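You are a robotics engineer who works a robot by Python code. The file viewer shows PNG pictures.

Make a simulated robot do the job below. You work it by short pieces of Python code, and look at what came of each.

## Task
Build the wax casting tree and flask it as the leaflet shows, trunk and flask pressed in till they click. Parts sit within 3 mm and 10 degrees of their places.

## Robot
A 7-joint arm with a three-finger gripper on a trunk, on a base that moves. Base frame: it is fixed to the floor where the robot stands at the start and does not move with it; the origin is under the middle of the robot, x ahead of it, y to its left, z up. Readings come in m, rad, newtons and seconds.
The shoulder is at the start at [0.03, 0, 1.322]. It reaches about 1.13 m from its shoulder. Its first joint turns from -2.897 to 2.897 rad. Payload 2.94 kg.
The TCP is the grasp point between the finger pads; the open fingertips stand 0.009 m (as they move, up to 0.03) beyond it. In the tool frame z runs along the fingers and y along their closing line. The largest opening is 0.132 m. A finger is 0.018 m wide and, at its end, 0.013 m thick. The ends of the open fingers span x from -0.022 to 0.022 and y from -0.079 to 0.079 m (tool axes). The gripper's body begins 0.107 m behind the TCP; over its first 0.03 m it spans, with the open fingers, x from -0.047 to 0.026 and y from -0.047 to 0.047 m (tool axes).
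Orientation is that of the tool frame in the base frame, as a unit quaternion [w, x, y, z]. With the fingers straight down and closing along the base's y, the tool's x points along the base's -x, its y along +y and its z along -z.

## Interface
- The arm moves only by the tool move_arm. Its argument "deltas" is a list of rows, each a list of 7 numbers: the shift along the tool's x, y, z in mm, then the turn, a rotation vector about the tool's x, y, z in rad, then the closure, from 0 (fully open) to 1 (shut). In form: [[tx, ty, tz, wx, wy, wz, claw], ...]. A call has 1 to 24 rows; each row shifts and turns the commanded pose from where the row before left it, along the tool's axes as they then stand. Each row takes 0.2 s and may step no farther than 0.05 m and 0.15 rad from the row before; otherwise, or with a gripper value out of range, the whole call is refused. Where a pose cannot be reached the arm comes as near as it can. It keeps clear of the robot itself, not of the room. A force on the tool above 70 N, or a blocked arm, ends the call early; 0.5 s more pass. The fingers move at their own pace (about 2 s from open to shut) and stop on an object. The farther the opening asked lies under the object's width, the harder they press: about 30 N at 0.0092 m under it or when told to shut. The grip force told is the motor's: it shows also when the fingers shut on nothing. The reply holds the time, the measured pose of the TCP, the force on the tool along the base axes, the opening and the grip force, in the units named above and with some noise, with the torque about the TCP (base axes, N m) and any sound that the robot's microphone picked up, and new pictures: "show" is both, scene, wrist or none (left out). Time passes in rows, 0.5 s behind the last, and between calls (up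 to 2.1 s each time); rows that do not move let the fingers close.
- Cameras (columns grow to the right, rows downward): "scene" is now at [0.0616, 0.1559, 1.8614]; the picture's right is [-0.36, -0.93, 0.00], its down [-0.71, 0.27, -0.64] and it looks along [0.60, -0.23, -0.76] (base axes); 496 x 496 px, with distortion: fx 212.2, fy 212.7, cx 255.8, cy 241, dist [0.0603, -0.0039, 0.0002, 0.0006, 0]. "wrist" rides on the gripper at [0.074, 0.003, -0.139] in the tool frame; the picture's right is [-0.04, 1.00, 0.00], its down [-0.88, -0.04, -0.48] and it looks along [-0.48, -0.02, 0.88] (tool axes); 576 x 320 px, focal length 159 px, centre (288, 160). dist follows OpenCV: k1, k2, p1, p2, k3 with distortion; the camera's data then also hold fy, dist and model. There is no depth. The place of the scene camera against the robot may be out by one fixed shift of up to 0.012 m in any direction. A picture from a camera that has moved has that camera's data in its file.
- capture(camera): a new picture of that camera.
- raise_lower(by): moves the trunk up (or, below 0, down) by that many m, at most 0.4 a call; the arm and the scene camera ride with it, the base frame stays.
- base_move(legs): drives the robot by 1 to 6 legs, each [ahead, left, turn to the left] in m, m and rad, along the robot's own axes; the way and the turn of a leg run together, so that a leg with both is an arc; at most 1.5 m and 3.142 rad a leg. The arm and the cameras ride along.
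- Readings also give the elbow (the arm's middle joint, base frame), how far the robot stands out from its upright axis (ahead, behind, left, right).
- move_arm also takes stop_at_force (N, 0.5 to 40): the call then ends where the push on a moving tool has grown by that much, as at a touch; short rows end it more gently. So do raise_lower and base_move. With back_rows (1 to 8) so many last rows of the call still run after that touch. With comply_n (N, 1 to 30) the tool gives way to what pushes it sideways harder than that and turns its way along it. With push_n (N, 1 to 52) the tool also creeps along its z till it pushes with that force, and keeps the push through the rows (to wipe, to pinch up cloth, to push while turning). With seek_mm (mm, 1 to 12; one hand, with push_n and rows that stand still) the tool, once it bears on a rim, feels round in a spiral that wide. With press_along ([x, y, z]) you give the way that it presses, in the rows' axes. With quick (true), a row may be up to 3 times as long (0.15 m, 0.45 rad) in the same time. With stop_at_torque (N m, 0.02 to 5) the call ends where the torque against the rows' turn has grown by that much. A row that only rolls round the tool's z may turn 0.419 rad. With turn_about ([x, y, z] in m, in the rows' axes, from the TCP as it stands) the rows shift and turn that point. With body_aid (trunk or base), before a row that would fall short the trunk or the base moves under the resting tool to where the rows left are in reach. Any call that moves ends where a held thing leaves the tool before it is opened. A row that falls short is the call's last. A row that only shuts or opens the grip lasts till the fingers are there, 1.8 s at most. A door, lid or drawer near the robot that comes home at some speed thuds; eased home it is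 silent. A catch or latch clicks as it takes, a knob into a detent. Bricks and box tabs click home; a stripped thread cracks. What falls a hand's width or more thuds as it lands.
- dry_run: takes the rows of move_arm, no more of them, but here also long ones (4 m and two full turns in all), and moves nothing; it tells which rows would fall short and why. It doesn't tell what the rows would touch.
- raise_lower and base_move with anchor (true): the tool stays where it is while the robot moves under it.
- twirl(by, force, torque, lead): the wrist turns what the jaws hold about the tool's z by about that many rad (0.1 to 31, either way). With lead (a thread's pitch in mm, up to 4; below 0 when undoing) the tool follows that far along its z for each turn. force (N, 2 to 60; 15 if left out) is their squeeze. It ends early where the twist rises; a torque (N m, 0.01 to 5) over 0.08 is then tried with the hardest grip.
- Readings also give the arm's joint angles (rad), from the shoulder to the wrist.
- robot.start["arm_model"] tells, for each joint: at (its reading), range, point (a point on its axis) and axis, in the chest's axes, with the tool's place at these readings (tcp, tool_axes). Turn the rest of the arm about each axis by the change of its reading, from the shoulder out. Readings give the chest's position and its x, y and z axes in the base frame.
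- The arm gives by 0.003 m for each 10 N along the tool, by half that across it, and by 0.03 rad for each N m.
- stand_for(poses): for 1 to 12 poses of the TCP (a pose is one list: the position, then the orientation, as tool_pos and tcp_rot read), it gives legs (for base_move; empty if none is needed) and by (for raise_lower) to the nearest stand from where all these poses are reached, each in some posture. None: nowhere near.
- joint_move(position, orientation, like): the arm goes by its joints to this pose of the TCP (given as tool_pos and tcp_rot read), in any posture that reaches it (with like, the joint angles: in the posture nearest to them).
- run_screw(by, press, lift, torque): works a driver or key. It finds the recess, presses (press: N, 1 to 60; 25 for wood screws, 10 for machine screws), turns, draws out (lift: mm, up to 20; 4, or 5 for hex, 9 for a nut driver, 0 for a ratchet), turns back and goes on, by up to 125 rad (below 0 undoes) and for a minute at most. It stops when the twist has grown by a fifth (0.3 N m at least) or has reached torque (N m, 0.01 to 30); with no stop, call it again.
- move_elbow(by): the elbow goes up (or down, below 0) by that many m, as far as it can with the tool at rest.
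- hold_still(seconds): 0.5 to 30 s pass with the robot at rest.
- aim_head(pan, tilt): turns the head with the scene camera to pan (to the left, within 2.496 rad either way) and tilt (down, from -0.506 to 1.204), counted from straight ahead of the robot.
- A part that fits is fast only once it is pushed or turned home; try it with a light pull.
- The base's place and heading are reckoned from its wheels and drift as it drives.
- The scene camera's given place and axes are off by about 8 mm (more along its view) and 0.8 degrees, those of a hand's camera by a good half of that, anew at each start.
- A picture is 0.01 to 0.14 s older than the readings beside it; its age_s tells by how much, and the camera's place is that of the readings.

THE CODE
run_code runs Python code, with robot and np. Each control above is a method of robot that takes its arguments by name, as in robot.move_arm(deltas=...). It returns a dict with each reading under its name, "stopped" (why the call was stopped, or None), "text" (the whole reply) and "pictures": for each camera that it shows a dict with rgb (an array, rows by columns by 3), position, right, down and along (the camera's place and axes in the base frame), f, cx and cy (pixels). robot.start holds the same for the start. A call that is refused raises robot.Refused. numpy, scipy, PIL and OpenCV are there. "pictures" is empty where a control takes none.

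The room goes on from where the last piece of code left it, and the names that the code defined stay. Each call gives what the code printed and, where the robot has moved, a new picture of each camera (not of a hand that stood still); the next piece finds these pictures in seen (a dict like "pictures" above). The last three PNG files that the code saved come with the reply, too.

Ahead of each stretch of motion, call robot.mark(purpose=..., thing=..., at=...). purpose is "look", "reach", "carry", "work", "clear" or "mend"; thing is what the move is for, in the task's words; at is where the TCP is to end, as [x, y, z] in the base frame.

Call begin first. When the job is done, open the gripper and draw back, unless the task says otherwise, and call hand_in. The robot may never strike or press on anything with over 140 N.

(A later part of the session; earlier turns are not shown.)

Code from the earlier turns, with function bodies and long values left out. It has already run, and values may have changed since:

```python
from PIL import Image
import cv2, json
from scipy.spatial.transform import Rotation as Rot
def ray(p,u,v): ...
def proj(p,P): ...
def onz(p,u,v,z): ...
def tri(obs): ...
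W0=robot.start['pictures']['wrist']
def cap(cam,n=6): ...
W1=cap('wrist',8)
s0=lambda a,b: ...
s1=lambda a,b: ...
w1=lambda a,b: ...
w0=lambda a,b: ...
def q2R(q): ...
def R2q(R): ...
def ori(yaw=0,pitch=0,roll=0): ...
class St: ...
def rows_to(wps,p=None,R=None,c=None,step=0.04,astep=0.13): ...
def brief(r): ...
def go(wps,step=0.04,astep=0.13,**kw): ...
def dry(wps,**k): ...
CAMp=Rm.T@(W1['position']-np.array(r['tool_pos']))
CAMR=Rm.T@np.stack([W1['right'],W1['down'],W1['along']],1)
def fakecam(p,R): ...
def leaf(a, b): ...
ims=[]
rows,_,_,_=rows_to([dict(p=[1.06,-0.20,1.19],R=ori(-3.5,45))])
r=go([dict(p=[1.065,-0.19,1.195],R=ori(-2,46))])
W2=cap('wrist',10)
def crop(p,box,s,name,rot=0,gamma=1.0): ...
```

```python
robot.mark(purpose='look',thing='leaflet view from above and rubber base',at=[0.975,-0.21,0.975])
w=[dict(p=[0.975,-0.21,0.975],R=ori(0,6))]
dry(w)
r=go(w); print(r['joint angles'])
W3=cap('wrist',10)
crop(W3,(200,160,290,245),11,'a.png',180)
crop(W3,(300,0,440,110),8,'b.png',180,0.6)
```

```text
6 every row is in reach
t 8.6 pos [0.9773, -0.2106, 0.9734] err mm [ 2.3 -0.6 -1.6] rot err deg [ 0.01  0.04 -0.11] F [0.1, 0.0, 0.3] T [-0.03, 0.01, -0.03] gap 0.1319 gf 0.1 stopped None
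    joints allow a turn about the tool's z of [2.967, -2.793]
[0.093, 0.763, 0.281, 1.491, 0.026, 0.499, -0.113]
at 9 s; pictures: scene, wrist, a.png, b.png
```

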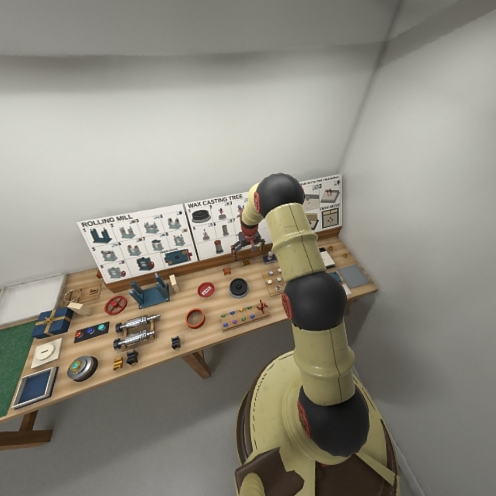

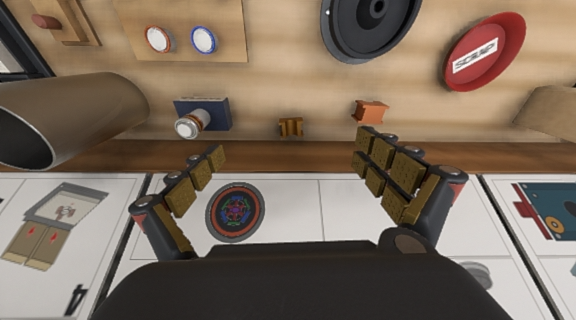

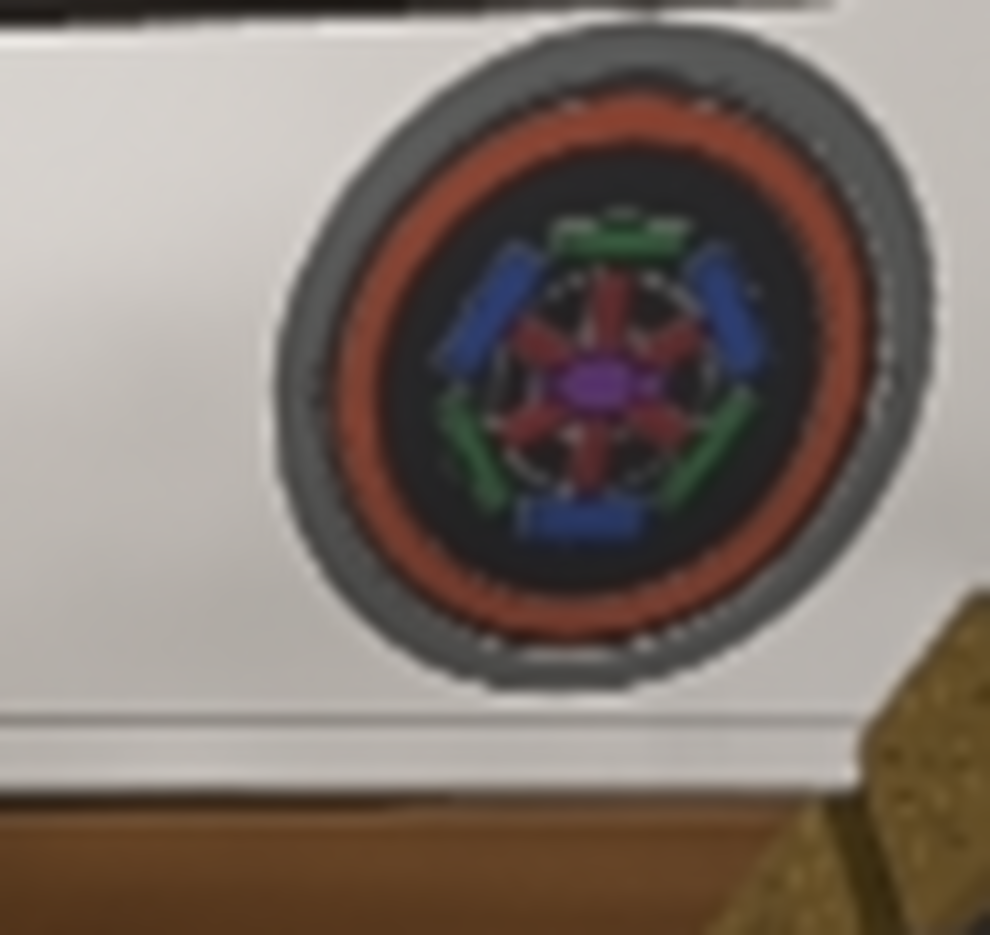

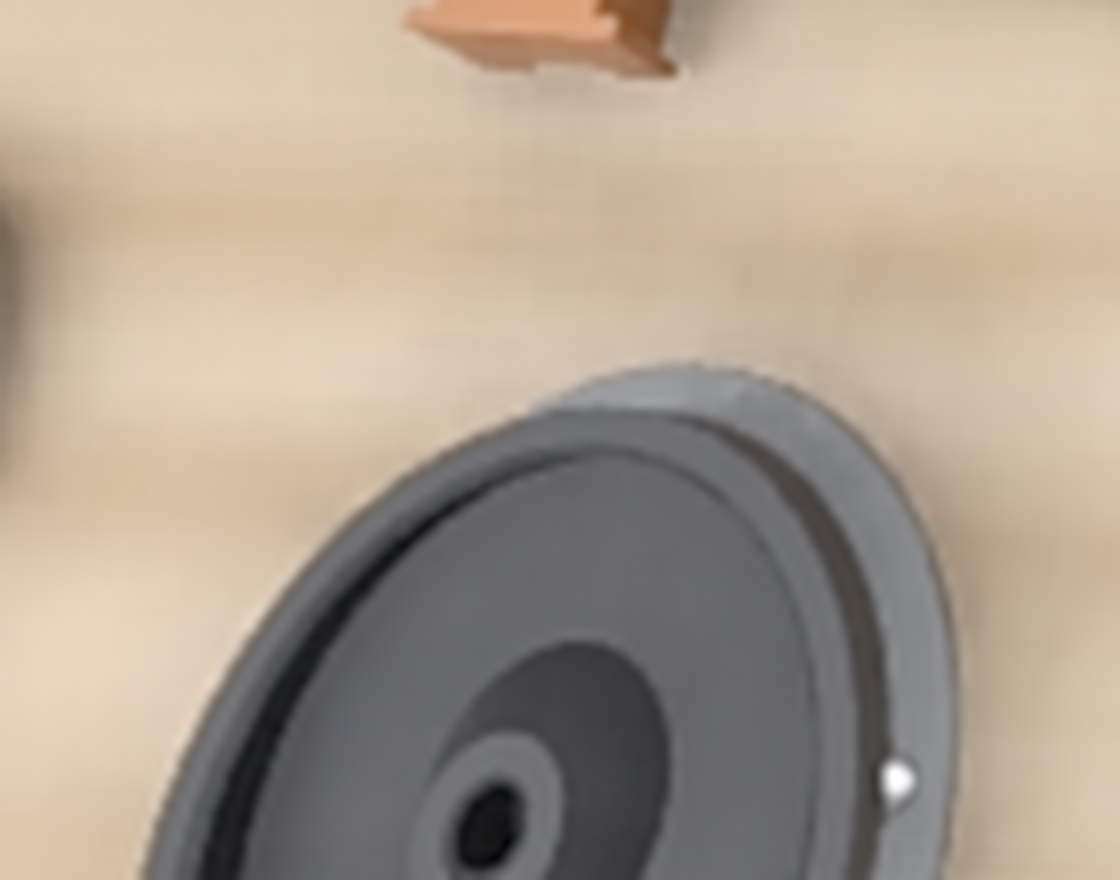

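```python
robot.mark(purpose='reach',thing='trunk',at=[0.715,-0.19,1.0])
w=[dict(p=[0.84,-0.19,0.985],R=ori(45,3),c=0.2)]
dry(w+[dict(p=[0.715,-0.19,1.0],R=ori(90,0),c=0.5)])
r=go(w); W4=cap('wrist',10); W4['rd']=r
r=go([dict(p=[0.715,-0.19,1.0],R=ori(90,0),c=0.5)]); print(r['joint angles'])
W5=cap('wrist',10); W5['rd']=r
crop(W4,(0,0,576,320),2.5,'a.png')
crop(W5,(220,80,360,220),7,'b.png')
```

```text
14 every row is in reach
t 10.4 pos [0.8402, -0.189, 0.9836] err mm [ 0.2  1.  -1.4] rot err deg [-0.17  0.08  0.28] F [0.5, 0.0, 0.3] T [0.02, 0.02, 0.01] gap 0.106 gf 0.1 stopped None
    joints allow a turn about the tool's z of [3.84, -1.92]
t 12.8 pos [0.7158, -0.19, 1.0019] err mm [0.8 0.  1.9] rot err deg [-0.24  0.08 -0.16] F [-1.1, -0.3, -0.7] T [-0.03, -0.02, -0.02] gap 0.0662 gf 0.1 stopped None
    joints allow a turn about the tool's z of [4.538, -1.222]
[0.093, 0.302, 0.51, 2.063, -0.012, 0.264, -1.649]
at 13 s; pictures: scene, wrist, a.png, b.png
```

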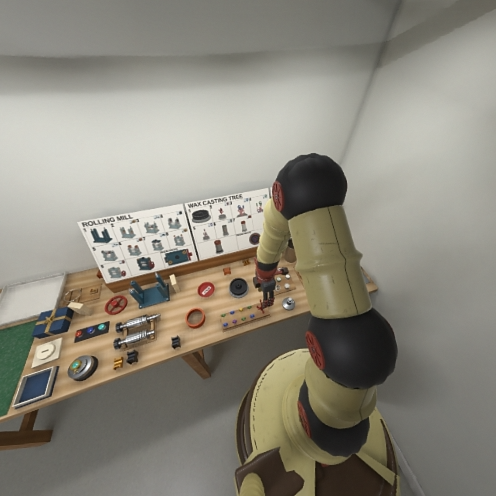

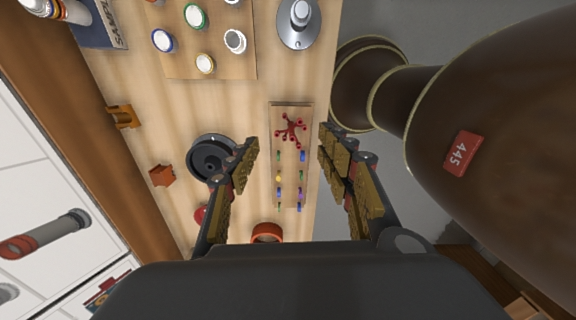

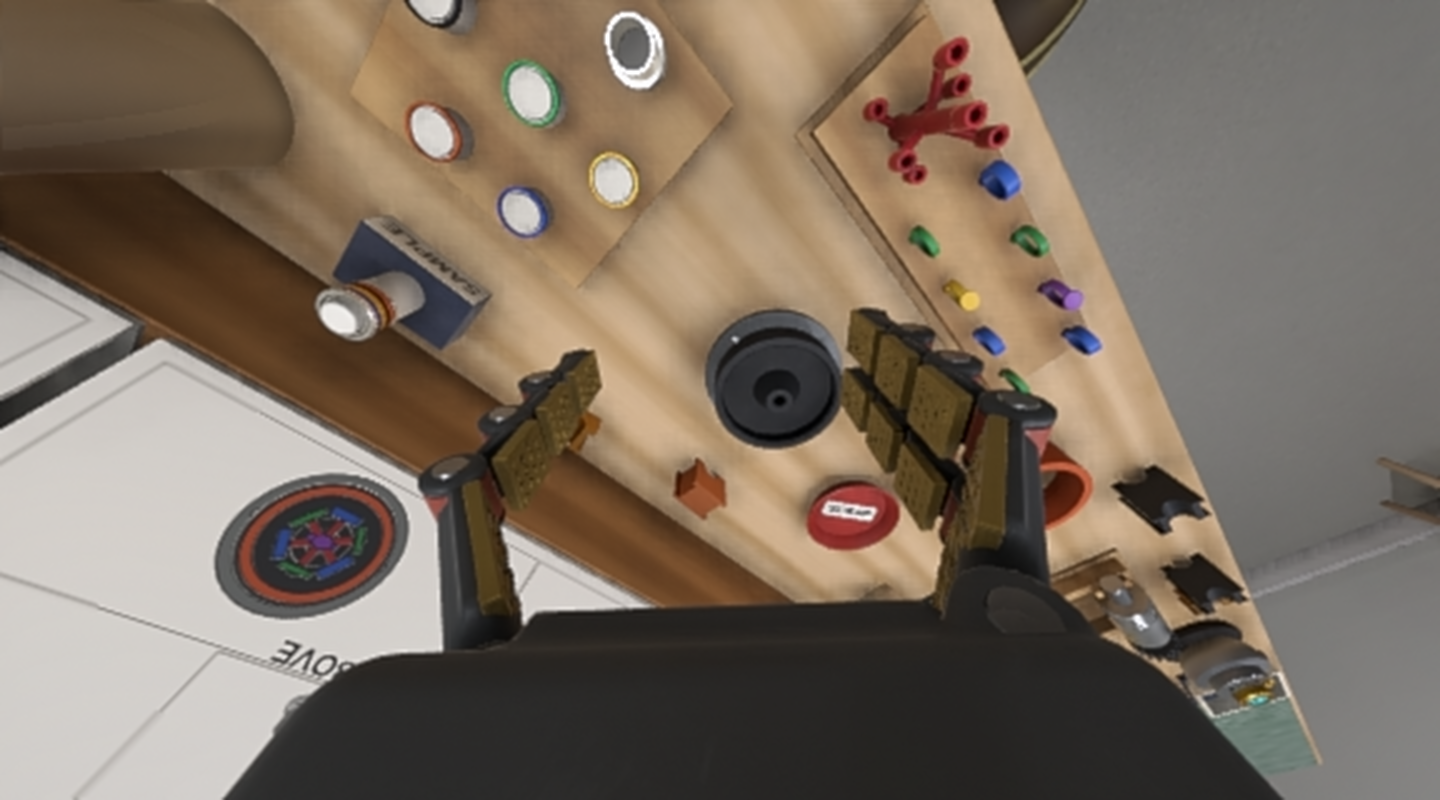

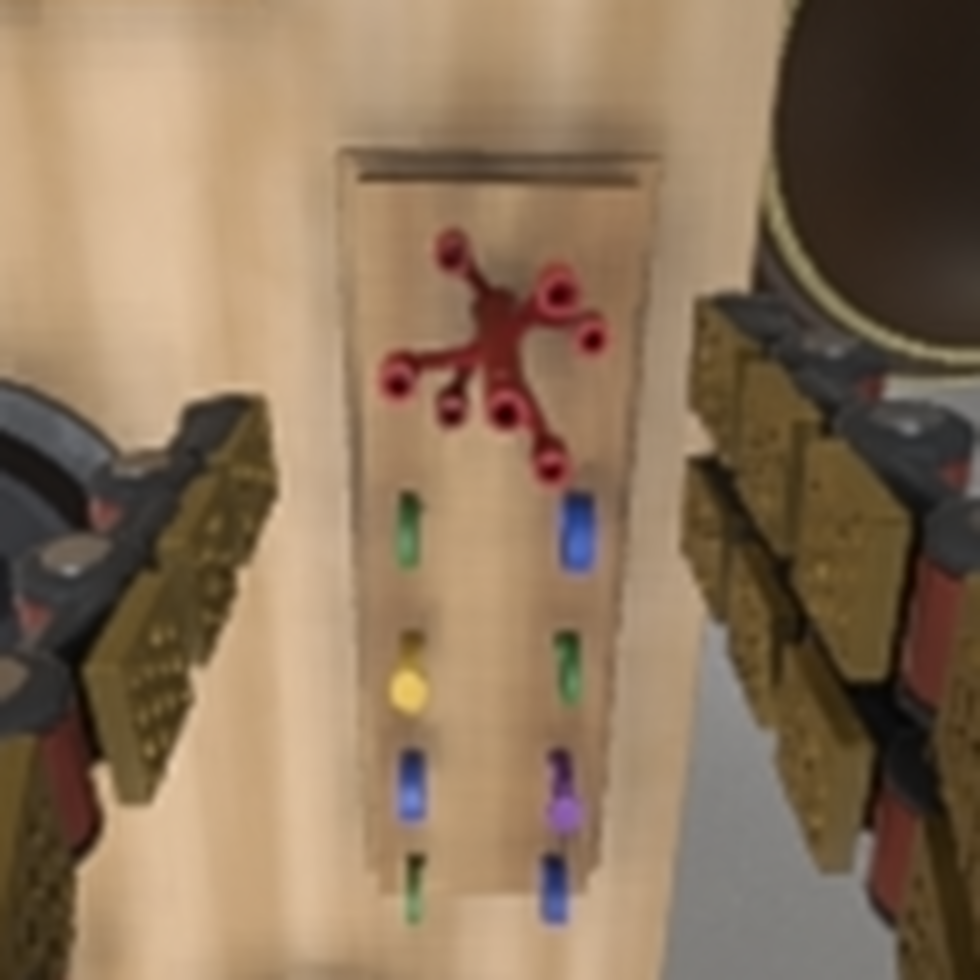

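```python
from PIL import ImageDraw
def zoom(p,box,s,name=None,gamma=1.0,tick=5,marks=None,lines=None):
    im=crop(p,box,s,None,0,gamma); d=ImageDraw.Draw(im)
    for u in range((box[0]//tick+1)*tick,box[2],tick):
        X=(u-box[0])*s; d.line([X,0,X,6],fill=(0,0,0)); 
        if u%(2*tick)==0: d.text((X-8,7),str(u),fill=(0,0,255))
    for v in range((box[1]//tick+1)*tick,box[3],tick):
        Y=(v-box[1])*s; d.line([0,Y,6,Y],fill=(0,0,0))
        if v%(2*tick)==0: d.text((8,Y-5),str(v),fill=(0,0,255))
    for m in (marks if marks is not None else []):
        X=(m[0]-box[0])*s;Y=(m[1]-box[1])*s; d.line([X-5,Y,X+5,Y],fill=(0,255,255)); d.line([X,Y-5,X,Y+5],fill=(0,255,255))
    for L in (lines or []):
        d.line([((a-box[0])*s,(b-box[1])*s) for a,b in L],fill=(0,255,255))
    if name: im.save(name)
    return im
zoom(W4,(315,0,445,110),10,'a.png')
zoom(W5,(265,95,325,160),16,'b.png')
zoom(W1,(350,85,410,130),18,'c.png')
def toolpose(c):
    M=np.stack([c['right'],c['down'],c['along']],1); U,_,Vt=np.linalg.svd(M); M=U@Vt
    R=M@CAMR.T; return np.array(c['position'])-R@CAMp,R
W0['rd']=robot.start
for Wk in (W0,W4,W5):
    Rm=q2R(Wk['rd']['tcp_rot']); print(Rm.T@(Wk['position']-np.array(Wk['rd']['tool_pos'])), Rot.from_matrix(Rm.T@np.stack([Wk['right'],Wk['down'],Wk['along']],1)).as_rotvec(), Wk.get('sd'))
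```

```text
[ 0.0733  0.0026 -0.1383] [-0.3833 -0.3989  1.5774] None
[ 0.0735  0.0027 -0.1406] [-0.3839 -0.3996  1.5765] [0. 0. 0.]
[ 0.0743  0.0028 -0.139 ] [-0.3812 -0.3996  1.5789] [0. 0. 0.]
at 13 s; pictures: a.png, b.png, c.png
```

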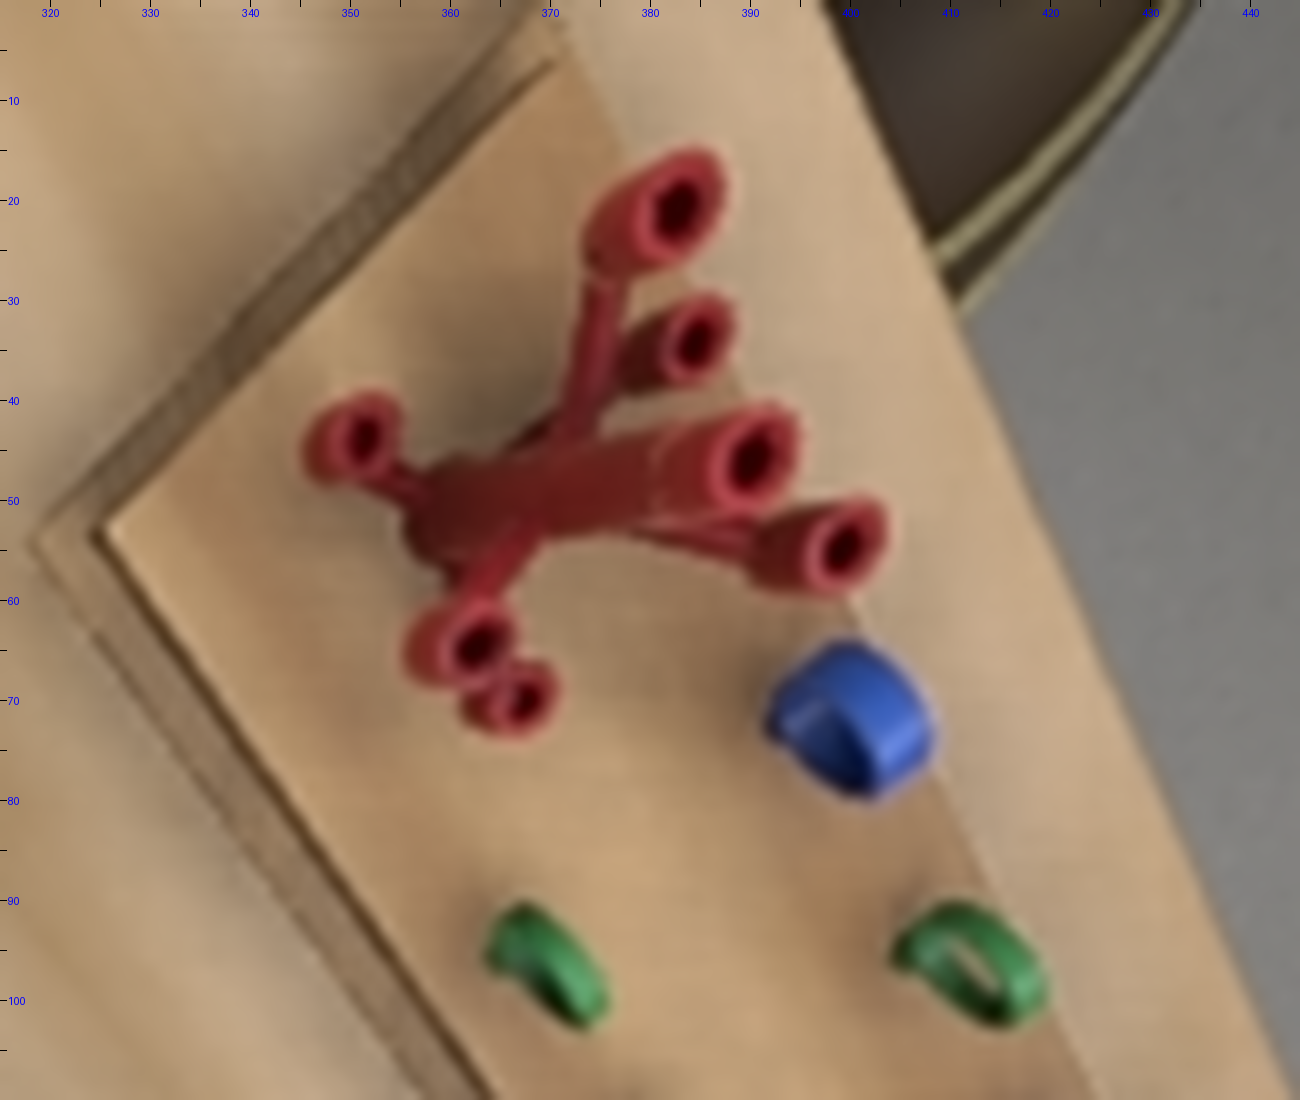

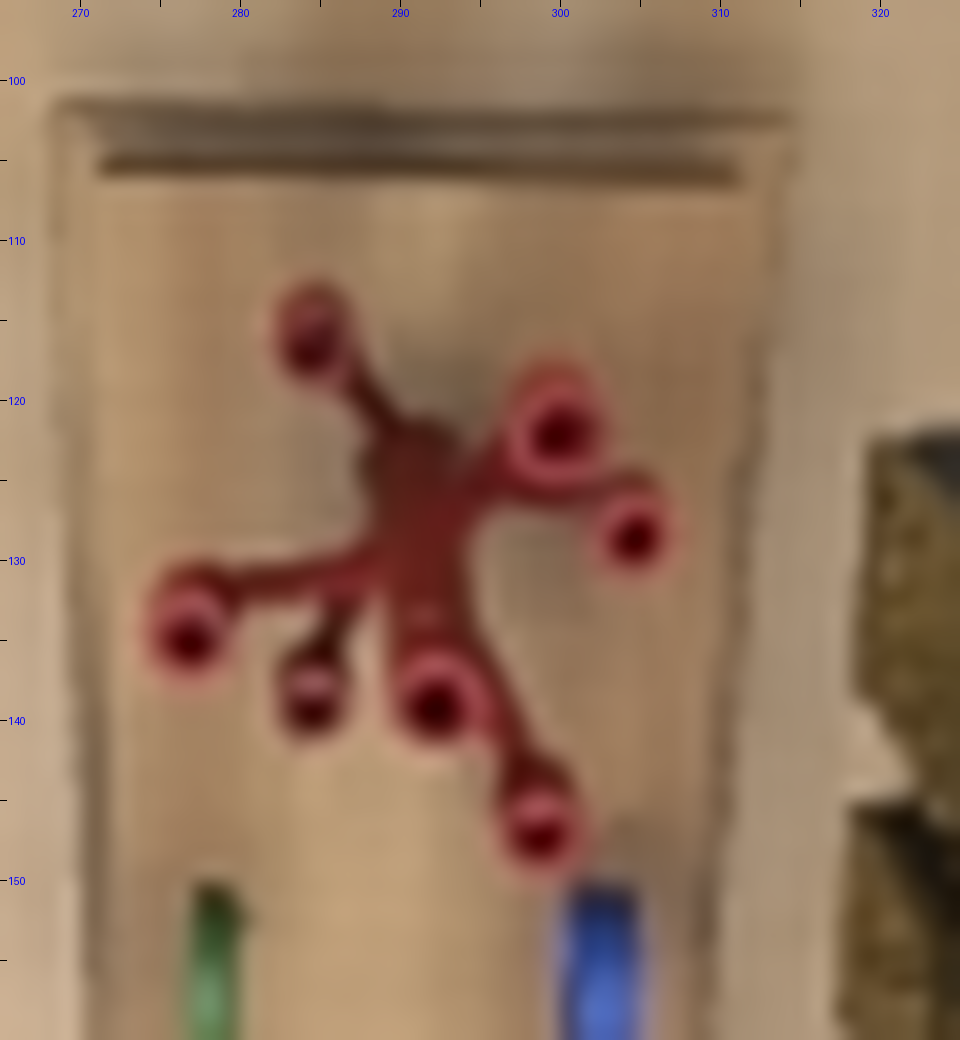

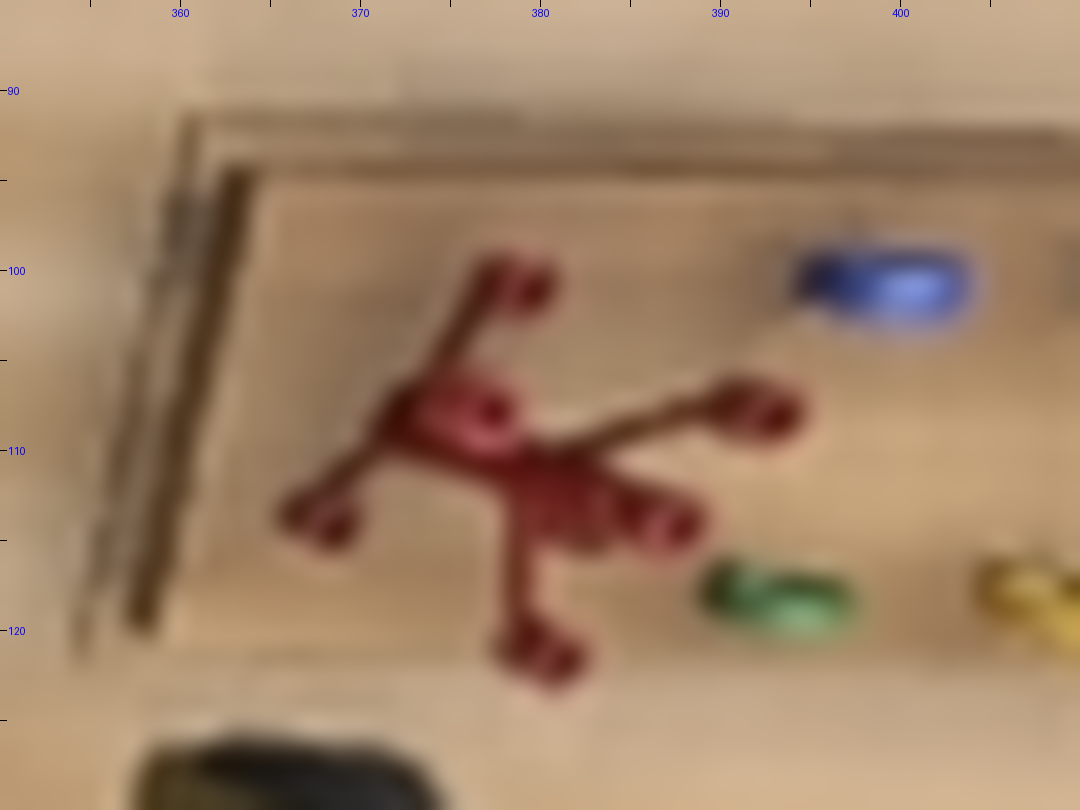

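```python
zoom(W1,(285,120,365,250),9,'a.png')
zoom(W5,(140,0,270,190),6,'b.png',gamma=0.7)
zoom(W4,(275,115,345,185),14,'c.png',gamma=0.55)
```

```text
at 13 s; pictures: a.png, b.png, c.png
```

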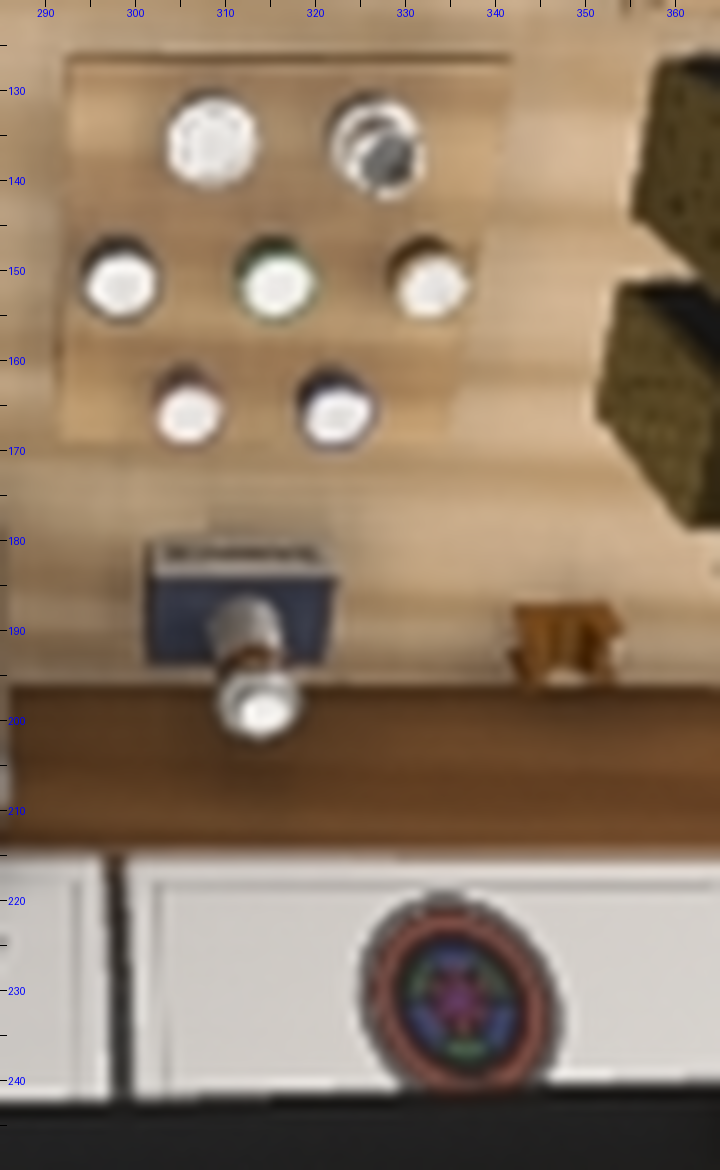

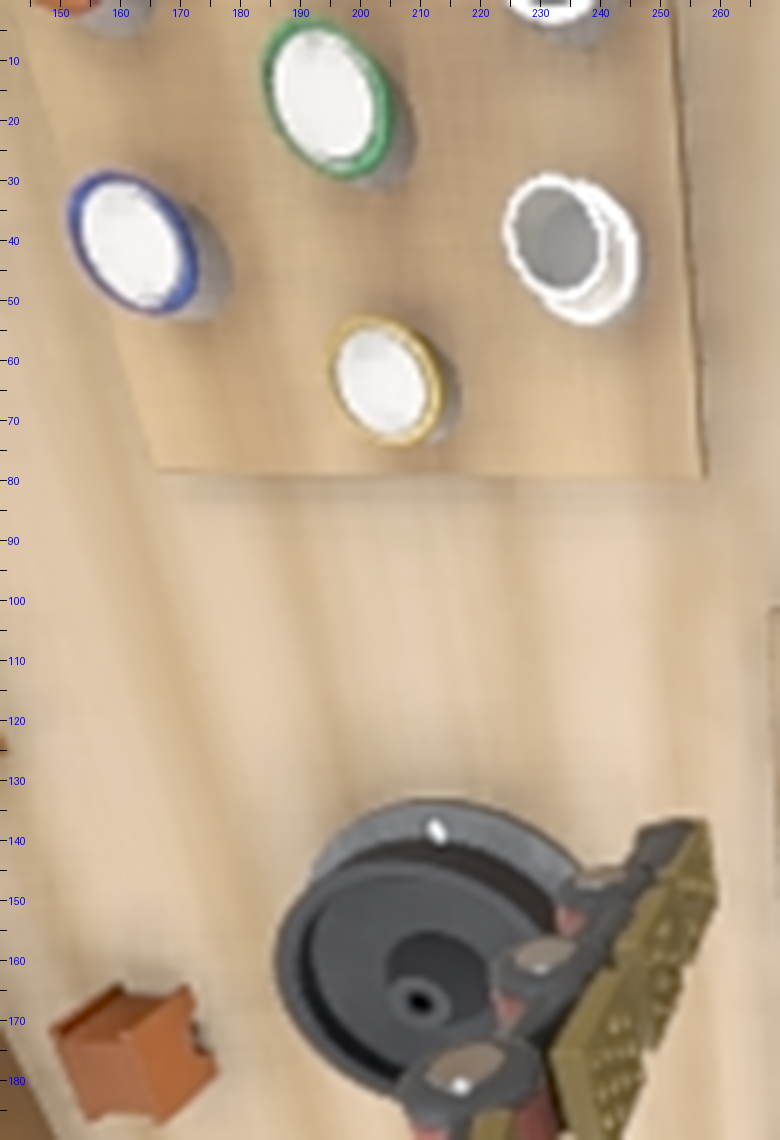

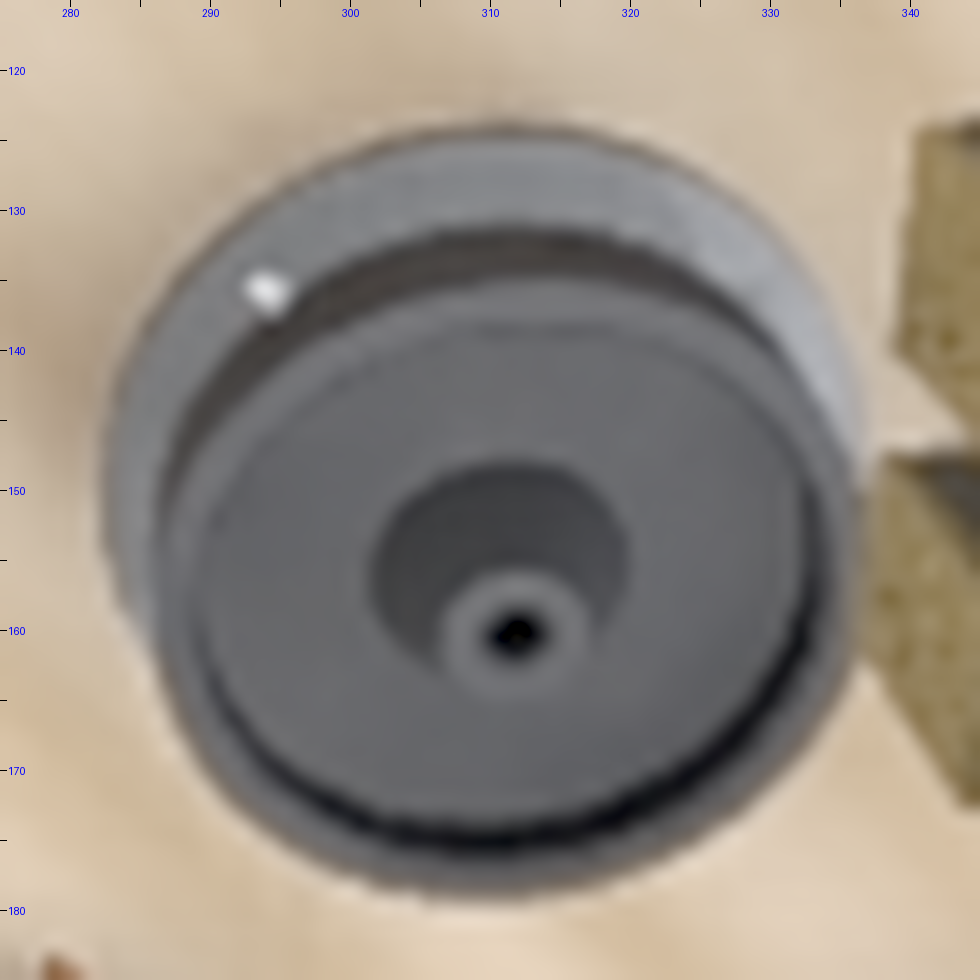

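```python
from scipy.optimize import least_squares
from scipy import ndimage as ndi
CAMp=np.array([0.0736,0.0028,-0.1392]); CAMR=Rot.from_rotvec([-0.3828,-0.3994,1.5776]).as_matrix()
def blob(p,u,v,rad,mode='white',frac=0.5):
    s=8; x0=max(0,int(u-rad));y0=max(0,int(v-rad))
    a=np.asarray(p['rgb'],np.float32)[y0:int(v+rad)+1,x0:int(u+rad)+1]
    a=cv2.resize(a,None,fx=s,fy=s,interpolation=cv2.INTER_CUBIC)
    g={'white':a.min(2),'dark':-a.mean(2),'purple':(a[...,0]+a[...,2])/2-a[...,1]}[mode]
    cy,cx=int((v-y0)*s),int((u-x0)*s)
    pk=g[max(0,cy-s):cy+s,max(0,cx-s):cx+s].max(); bg=np.median(np.r_[g[0],g[-1],g[:,0],g[:,-1]])
    lab,_=ndi.label(g>bg+(pk-bg)*frac); m=ndi.binary_fill_holes(lab==lab[cy,cx])
    yy,xx=np.nonzero(m); return (x0+(xx.mean()+.5)/s,y0+(yy.mean()+.5)/s)
V={'1':W1,'2':W2,'3':W3,'4':W4,'5':W5}
OBS=[]
def add(v,name,uv,s=0.3): OBS.append((v,name,float(uv[0]),float(uv[1]),s))
for n,(X,Y) in dict(T=(750,458),U0=(478,647),U1=(845,547),U2=(678,208),L0=(697,341),L1=(365,437),L2=(524,700)).items(): add('4','r'+n,(315+X/10,Y/10))
for n,(X,Y) in dict(T=(435,706),U0=(189,639),U1=(540,832),U2=(560,432),L0=(635,535),L1=(310,347),L2=(311,708)).items(): add('5','r'+n,(265+X/16,95+Y/16))
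for n,(X,Y) in dict(T=(680,524),U0=(560,660),U1=(780,414),U2=(494,411),L0=(534,288),L1=(337,525)).items(): add('1','r'+n,(350+X/18,85+Y/18),0.4)
for v,n,u,vv,rad in [('1','dg',315.8,151.7,7),('1','dy',333,151.8,7),('1','dr',305.9,166.2,7),('1','db',322.3,166,7),('1','ds',314.2,198.9,5),
   ('3','dr',158,39,18),('3','db',203,40,18),('3','ds',184,128,12),
   ('4','dg',212,37,16),('4','dy',245,72,14),('4','dr',173,52,15),('4','db',209,85,14),('4','ds',135,127,12),
   ('5','dg',194,16,15),('5','db',161.5,40,15),('5','dy',203.5,63.5,14),
   ('3','screw',327.8,12.5,4),('4','screw',294,135.7,3),('5','screw',212.7,138.5,3)]:
    c=blob(V[v],u,vv,rad,'white',0.7 if n=='ds' else 0.6); add(v,n,c,0.6 if n=='ds' else 0.3); print(v,n,np.round(c,2))
for v,u,vv,rad in [('3',378.5,6.3,7),('4',311.8,160.3,3.5),('5',210,166.8,3)]:
    c=blob(V[v],u,vv,rad,'dark'); add(v,'hole',c); print(v,c)
add('1','lf',(285+461/9,120+1001/9),0.4); add('3','lf',(290-600/11,245-385/11),0.4); add('4','lf',blob(W4,128,216,5,'purple'),0.6)
add('4','rc',(315+103/10,533/10),0.5); add('5','rc',(265+95/16,95+177/16),0.5); add('1','rc',(350+152/18,85+655/18),0.7)
CAL=np.zeros(8); DV={}
def cc(c,cal=None,dv=None):
    cal=CAL if cal is None else cal
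    p,R=toolpose(c)
    if dv is not None: p=p+dv[:3]; R=Rot.from_rotvec(dv[3:]).as_matrix()@R
    M=R@Rot.from_rotvec(cal[3:6]).as_matrix()@CAMR
    return dict(position=p+R@(CAMp+cal[:3]),right=M[:,0],down=M[:,1],along=M[:,2],f=159.1*(1+cal[6]),cx=288.,cy=160.,dist=np.array([cal[7],0,0,0,0]),rgb=c.get('rgb'),tp=p,tR=R)
def bundle(sf=0.01,sk=0.003,verbose=True,sp=0.0002,sr=0.0005):
    global CAL,PTS,DV
    names=sorted({o[1] for o in OBS if sum(q[1]==o[1] for q in OBS)>1}); vs=sorted({o[0] for o in OBS})
    ob=[o for o in OBS if o[1] in names]
    X0=[tri([(V[o[0]],o[2],o[3]) for o in ob if o[1]==n])[0] for n in names]
    byv={v:[o for o in ob if o[0]==v] for v in vs}
    idx={v:[names.index(o[1]) for o in byv[v]] for v in vs}; uv={v:np.array([o[2:5] for o in byv[v]]) for v in vs}
    def f(x):
        cal=x[:8]; dv=x[8:8+6*len(vs)].reshape(-1,6); P=x[8+6*len(vs):].reshape(-1,3); res=[]
        for i,v in enumerate(vs):
            res.append(((np.atleast_2d(proj(cc(V[v],cal,dv[i]),P[idx[v]]))-uv[v][:,:2])/uv[v][:,2:]).ravel())
        res+= [cal[:3]/0.004,cal[3:6]/0.008,[cal[6]/sf,cal[7]/sk],(dv[:,:3]/sp).ravel(),(dv[:,3:]/sr).ravel()]
        return np.concatenate(res)
    s=least_squares(f,np.r_[CAL,np.zeros(6*len(vs)),np.ravel(X0)],x_scale=0.001,loss='soft_l1',f_scale=2)
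    CAL=s.x[:8]; sd=np.sqrt(np.diag(np.linalg.inv(s.jac.T@s.jac)))
    DV=dict(zip(vs,s.x[8:8+6*len(vs)].reshape(-1,6)))
    PTS=dict(zip(names,s.x[8+6*len(vs):].reshape(-1,3)))
    print('cal',CAL,'\nsd ',sd[:8],'cost',s.cost,len(ob))
    if verbose:
        for n in names: print(n,PTS[n],[(o[0],*np.round(proj(cc(V[o[0]]),PTS[n])-o[2:4],1).tolist()) for o in ob if o[1]==n])
bundle()
```

```text
1 dg [315.91 151.85]
1 dy [333.11 152.1 ]
1 dr [305.98 166.24]
1 db [322.59 166.32]
1 ds [314.37 199.19]
3 dr [156.9   39.47]
3 db [202.51  40.35]
3 ds [184.29 130.59]
4 dg [211.92  37.5 ]
4 dy [245.33  72.51]
4 dr [172.77  52.93]
4 db [208.47  85.25]
4 ds [135.48 127.45]
5 dg [193.91  16.11]
5 db [161.77  40.66]
5 dy [203.57  63.87]
3 screw [327.73  12.54]
4 screw [294.06 135.73]
5 screw [212.89 138.47]
3 (np.float64(379.05249737348976), np.float64(6.251630625109438))
4 (np.float64(311.921337485172), np.float64(160.39553677342823))
5 (np.float64(210.04183227344993), np.float64(167.1612678855326))
cal [-0.006  -0.0034 -0.0038 -0.0105  0.002  -0.0045  0.0041  0.0021] 
sd  [0.0015 0.0009 0.0046 0.0026 0.0026 0.0025 0.006  0.0024] cost 19.803069813950795 48
db [ 0.8818 -0.3052  0.8767] [('1', 0.1, 0.0), ('3', 0.0, 0.1), ('4', -0.9, -0.8), ('5', 0.3, 0.5)]
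dg [ 0.8307 -0.3287  0.8763] [('1', -0.0, 0.1), ('4', -1.1, -0.9), ('5', 0.2, 0.5)]
dr [ 0.8791 -0.357   0.876 ] [('1', 0.2, -0.1), ('3', 0.1, 0.1), ('4', -0.9, -0.8)]
ds [ 0.9698 -0.3354  0.9273] [('1', 0.2, -0.0), ('3', 0.2, 0.0), ('4', -1.2, -0.7)]
dy [ 0.8339 -0.2766  0.876 ] [('1', 0.0, -0.0), ('4', -0.8, -0.7), ('5', 0.2, 0.3)]
hole [ 0.8623 -0.1147  0.8911] [('3', 0.3, -0.0), ('4', -0.7, -0.4), ('5', 0.2, 0.1)]
lf [ 1.0465 -0.276   0.9858] [('1', 0.1, -0.1), ('3', 0.2, 0.0), ('4', -1.3, -0.4)]
rL0 [ 0.69   -0.1804  0.8946] [('4', -0.6, -0.9), ('5', 0.1, 0.2), ('1', -0.1, 0.0)]
rL1 [ 0.7214 -0.2009  0.895 ] [('4', -0.7, -0.8), ('5', 0.2, 0.1), ('1', 0.1, 0.2)]
rL2 [ 0.7235 -0.1639  0.8952] [('4', -0.6, -0.7), ('5', 0.1, 0.1)]
rT [ 0.7117 -0.182   0.943 ] [('4', -0.5, -0.8), ('5', 0.1, -0.2), ('1', -0.0, 0.2)]
rU0 [ 0.733  -0.1828  0.9266] [('4', -0.7, -0.8), ('5', 0.2, 0.1), ('1', 0.2, 0.1)]
rU1 [ 0.7019 -0.1626  0.9269] [('4', -0.6, -0.9), ('5', 0.2, 0.2), ('1', -0.0, 0.1)]
rU2 [ 0.6998 -0.1997  0.9267] [('4', -0.7, -1.0), ('5', 0.1, 0.2), ('1', -0.0, 0.1)]
rc [ 0.7439 -0.2131  0.8692] [('4', -0.7, -0.8), ('5', -0.2, 0.3), ('1', 0.1, -0.7)]
screw [ 0.8602 -0.1579  0.8561] [('3', 0.7, -0.0), ('4', -0.9, -0.6), ('5', 0.1, -0.2)]
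at 13 s; pictures: none, as the robot has not moved
```

```python
print(W5['position'],W5['along'],W5['age_s'],W5['r']['taken'])
print(seen['wrist']['position'],seen['wrist']['along'])
W5b=cap('wrist',6); print(W5b['position'],W5b['along'],W5b['sd'])
print(W5['rd']['pictures'].keys()); print(W5['rd']['text']); print(W4['rd']['text'])
for u,v,rad in [(194,16,15),(161.5,40,15),(203.5,63.5,14)]:
    print(np.round(blob(W5,u,v,rad),2),np.round(blob(W5b,u,v,rad),2),np.round(blob(seen['wrist'],u,v,rad),2))
print(toolpose(W3)[0],toolpose(W4)[0],toolpose(W5)[0])
bundle(sp=0.0006,sr=0.001,verbose=False); print(DV)
```

```text
[ 0.713  -0.2637  1.1412] [ 0.0218  0.4709 -0.882 ] 0.048 
[ 0.713  -0.2637  1.1412] [ 0.0218  0.4709 -0.882 ]
[ 0.713  -0.2637  1.1412] [ 0.0218  0.4709 -0.882 ] [0. 0. 0.]
dict_keys([])
time_s: 12.8
tool_pos: [0.7158, -0.19, 1.0019]
tcp_rot: [-0.002, -0.706, 0.708, -0.001]
ft_force: [-1.1, -0.3, -0.7]
wrist_torque: [-0.03, -0.02, -0.02]
finger_gap: 0.0662
gripper_force: 0.1
joint angles: [0.093, 0.302, 0.51, 2.063, -0.012, 0.264, -1.649]
elbow: [0.5651, -0.1749, 1.6594]
joints allow a turn about the tool's z of: [4.538, -1.222]
trunk travel left (down, up): [-0.386, 0.154]
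robot x, y, heading: [0.2765, -0.1523, 0.001]
stands out: [0.494, 0.271, 0.275, 0.27]
chest position: [0.2823, -0.1505, 1.3212]
chest axes: [[1.0, -0.0005, -0.004], [0.0005, 1.0, -0.0006], [0.004, 0.0006, 1.0]]
head pan, tilt: [-0.363, 0.867]
time_s: 10.4
tool_pos: [0.8402, -0.189, 0.9836]
tcp_rot: [0.023, -0.385, 0.923, 0.009]
ft_force: [0.5, 0.0, 0.3]
wrist_torque: [0.02, 0.02, 0.01]
finger_gap: 0.106
gripper_force: 0.1
joint angles: [0.093, 0.522, 0.408, 1.792, 0.103, 0.386, -0.977]
elbow: [0.621, -0.1819, 1.6168]
joints allow a turn about the tool's z of: [3.84, -1.92]
trunk travel left (down, up): [-0.386, 0.154]
robot x, y, heading: [0.2765, -0.1522, 0.001]
stands out: [0.62, 0.271, 0.275, 0.27]
chest position: [0.2821, -0.1507, 1.3202]
chest axes: [[1.0, -0.0004, -0.0045], [0.0004, 1.0, -0.0005], [0.0045, 0.0005, 1.0]]
head pan, tilt: [-0.363, 0.867]
[193.92  16.05] [193.92  16.05] [193.92  16.05]
[161.8   40.66] [161.81  40.66] [161.81  40.66]
[203.58  63.86] [203.58  63.86] [203.58  63.86]
[ 0.9778 -0.2103  0.9731] [ 0.8404 -0.1889  0.9851] [ 0.716  -0.1908  1.0016]
cal [-0.0061 -0.0027 -0.0007 -0.0083  0.0021 -0.0043  0.0018  0.0014] 
sd  [0.0017 0.0011 0.004  0.0031 0.003  0.0033 0.0062 0.0025] cost 9.630630578150605 48
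{'1': array([ 0.    ,  0.0001,  0.    ,  0.0001, -0.    ,  0.    ]), '3': array([0.0001, 0.0003, 0.0004, 0.0001, 0.0001, 0.0001]), '4': array([ 0.0001, -0.0013, -0.    , -0.0003, -0.    , -0.0004]), '5': array([-0.0003,  0.0005, -0.0004,  0.0002,  0.0002,  0.0003])}
at 13 s; pictures: none, as the robot has not moved
```

```python
def side(ims,name):
    W=sum(i.width for i in ims);H=max(i.height for i in ims); o=Image.new('RGB',(W,H));x=0
    for i in ims: o.paste(i,(x,0)); x+=i.width
    o.save(name)
side([zoom(W3,(155,130,235,225),10,gamma=0.6),zoom(W3,(345,115,425,210),10,gamma=0.6)],'a.png')
side([zoom(W5,(200,120,270,210),10,gamma=0.6),zoom(W5,(310,115,385,205),10,gamma=0.6)],'b.png')
side([zoom(W4,(180,125,250,215),10,gamma=0.6),zoom(W4,(330,115,405,205),10,gamma=0.6)],'c.png')
```

```text
at 13 s; pictures: a.png, b.png, c.png
```

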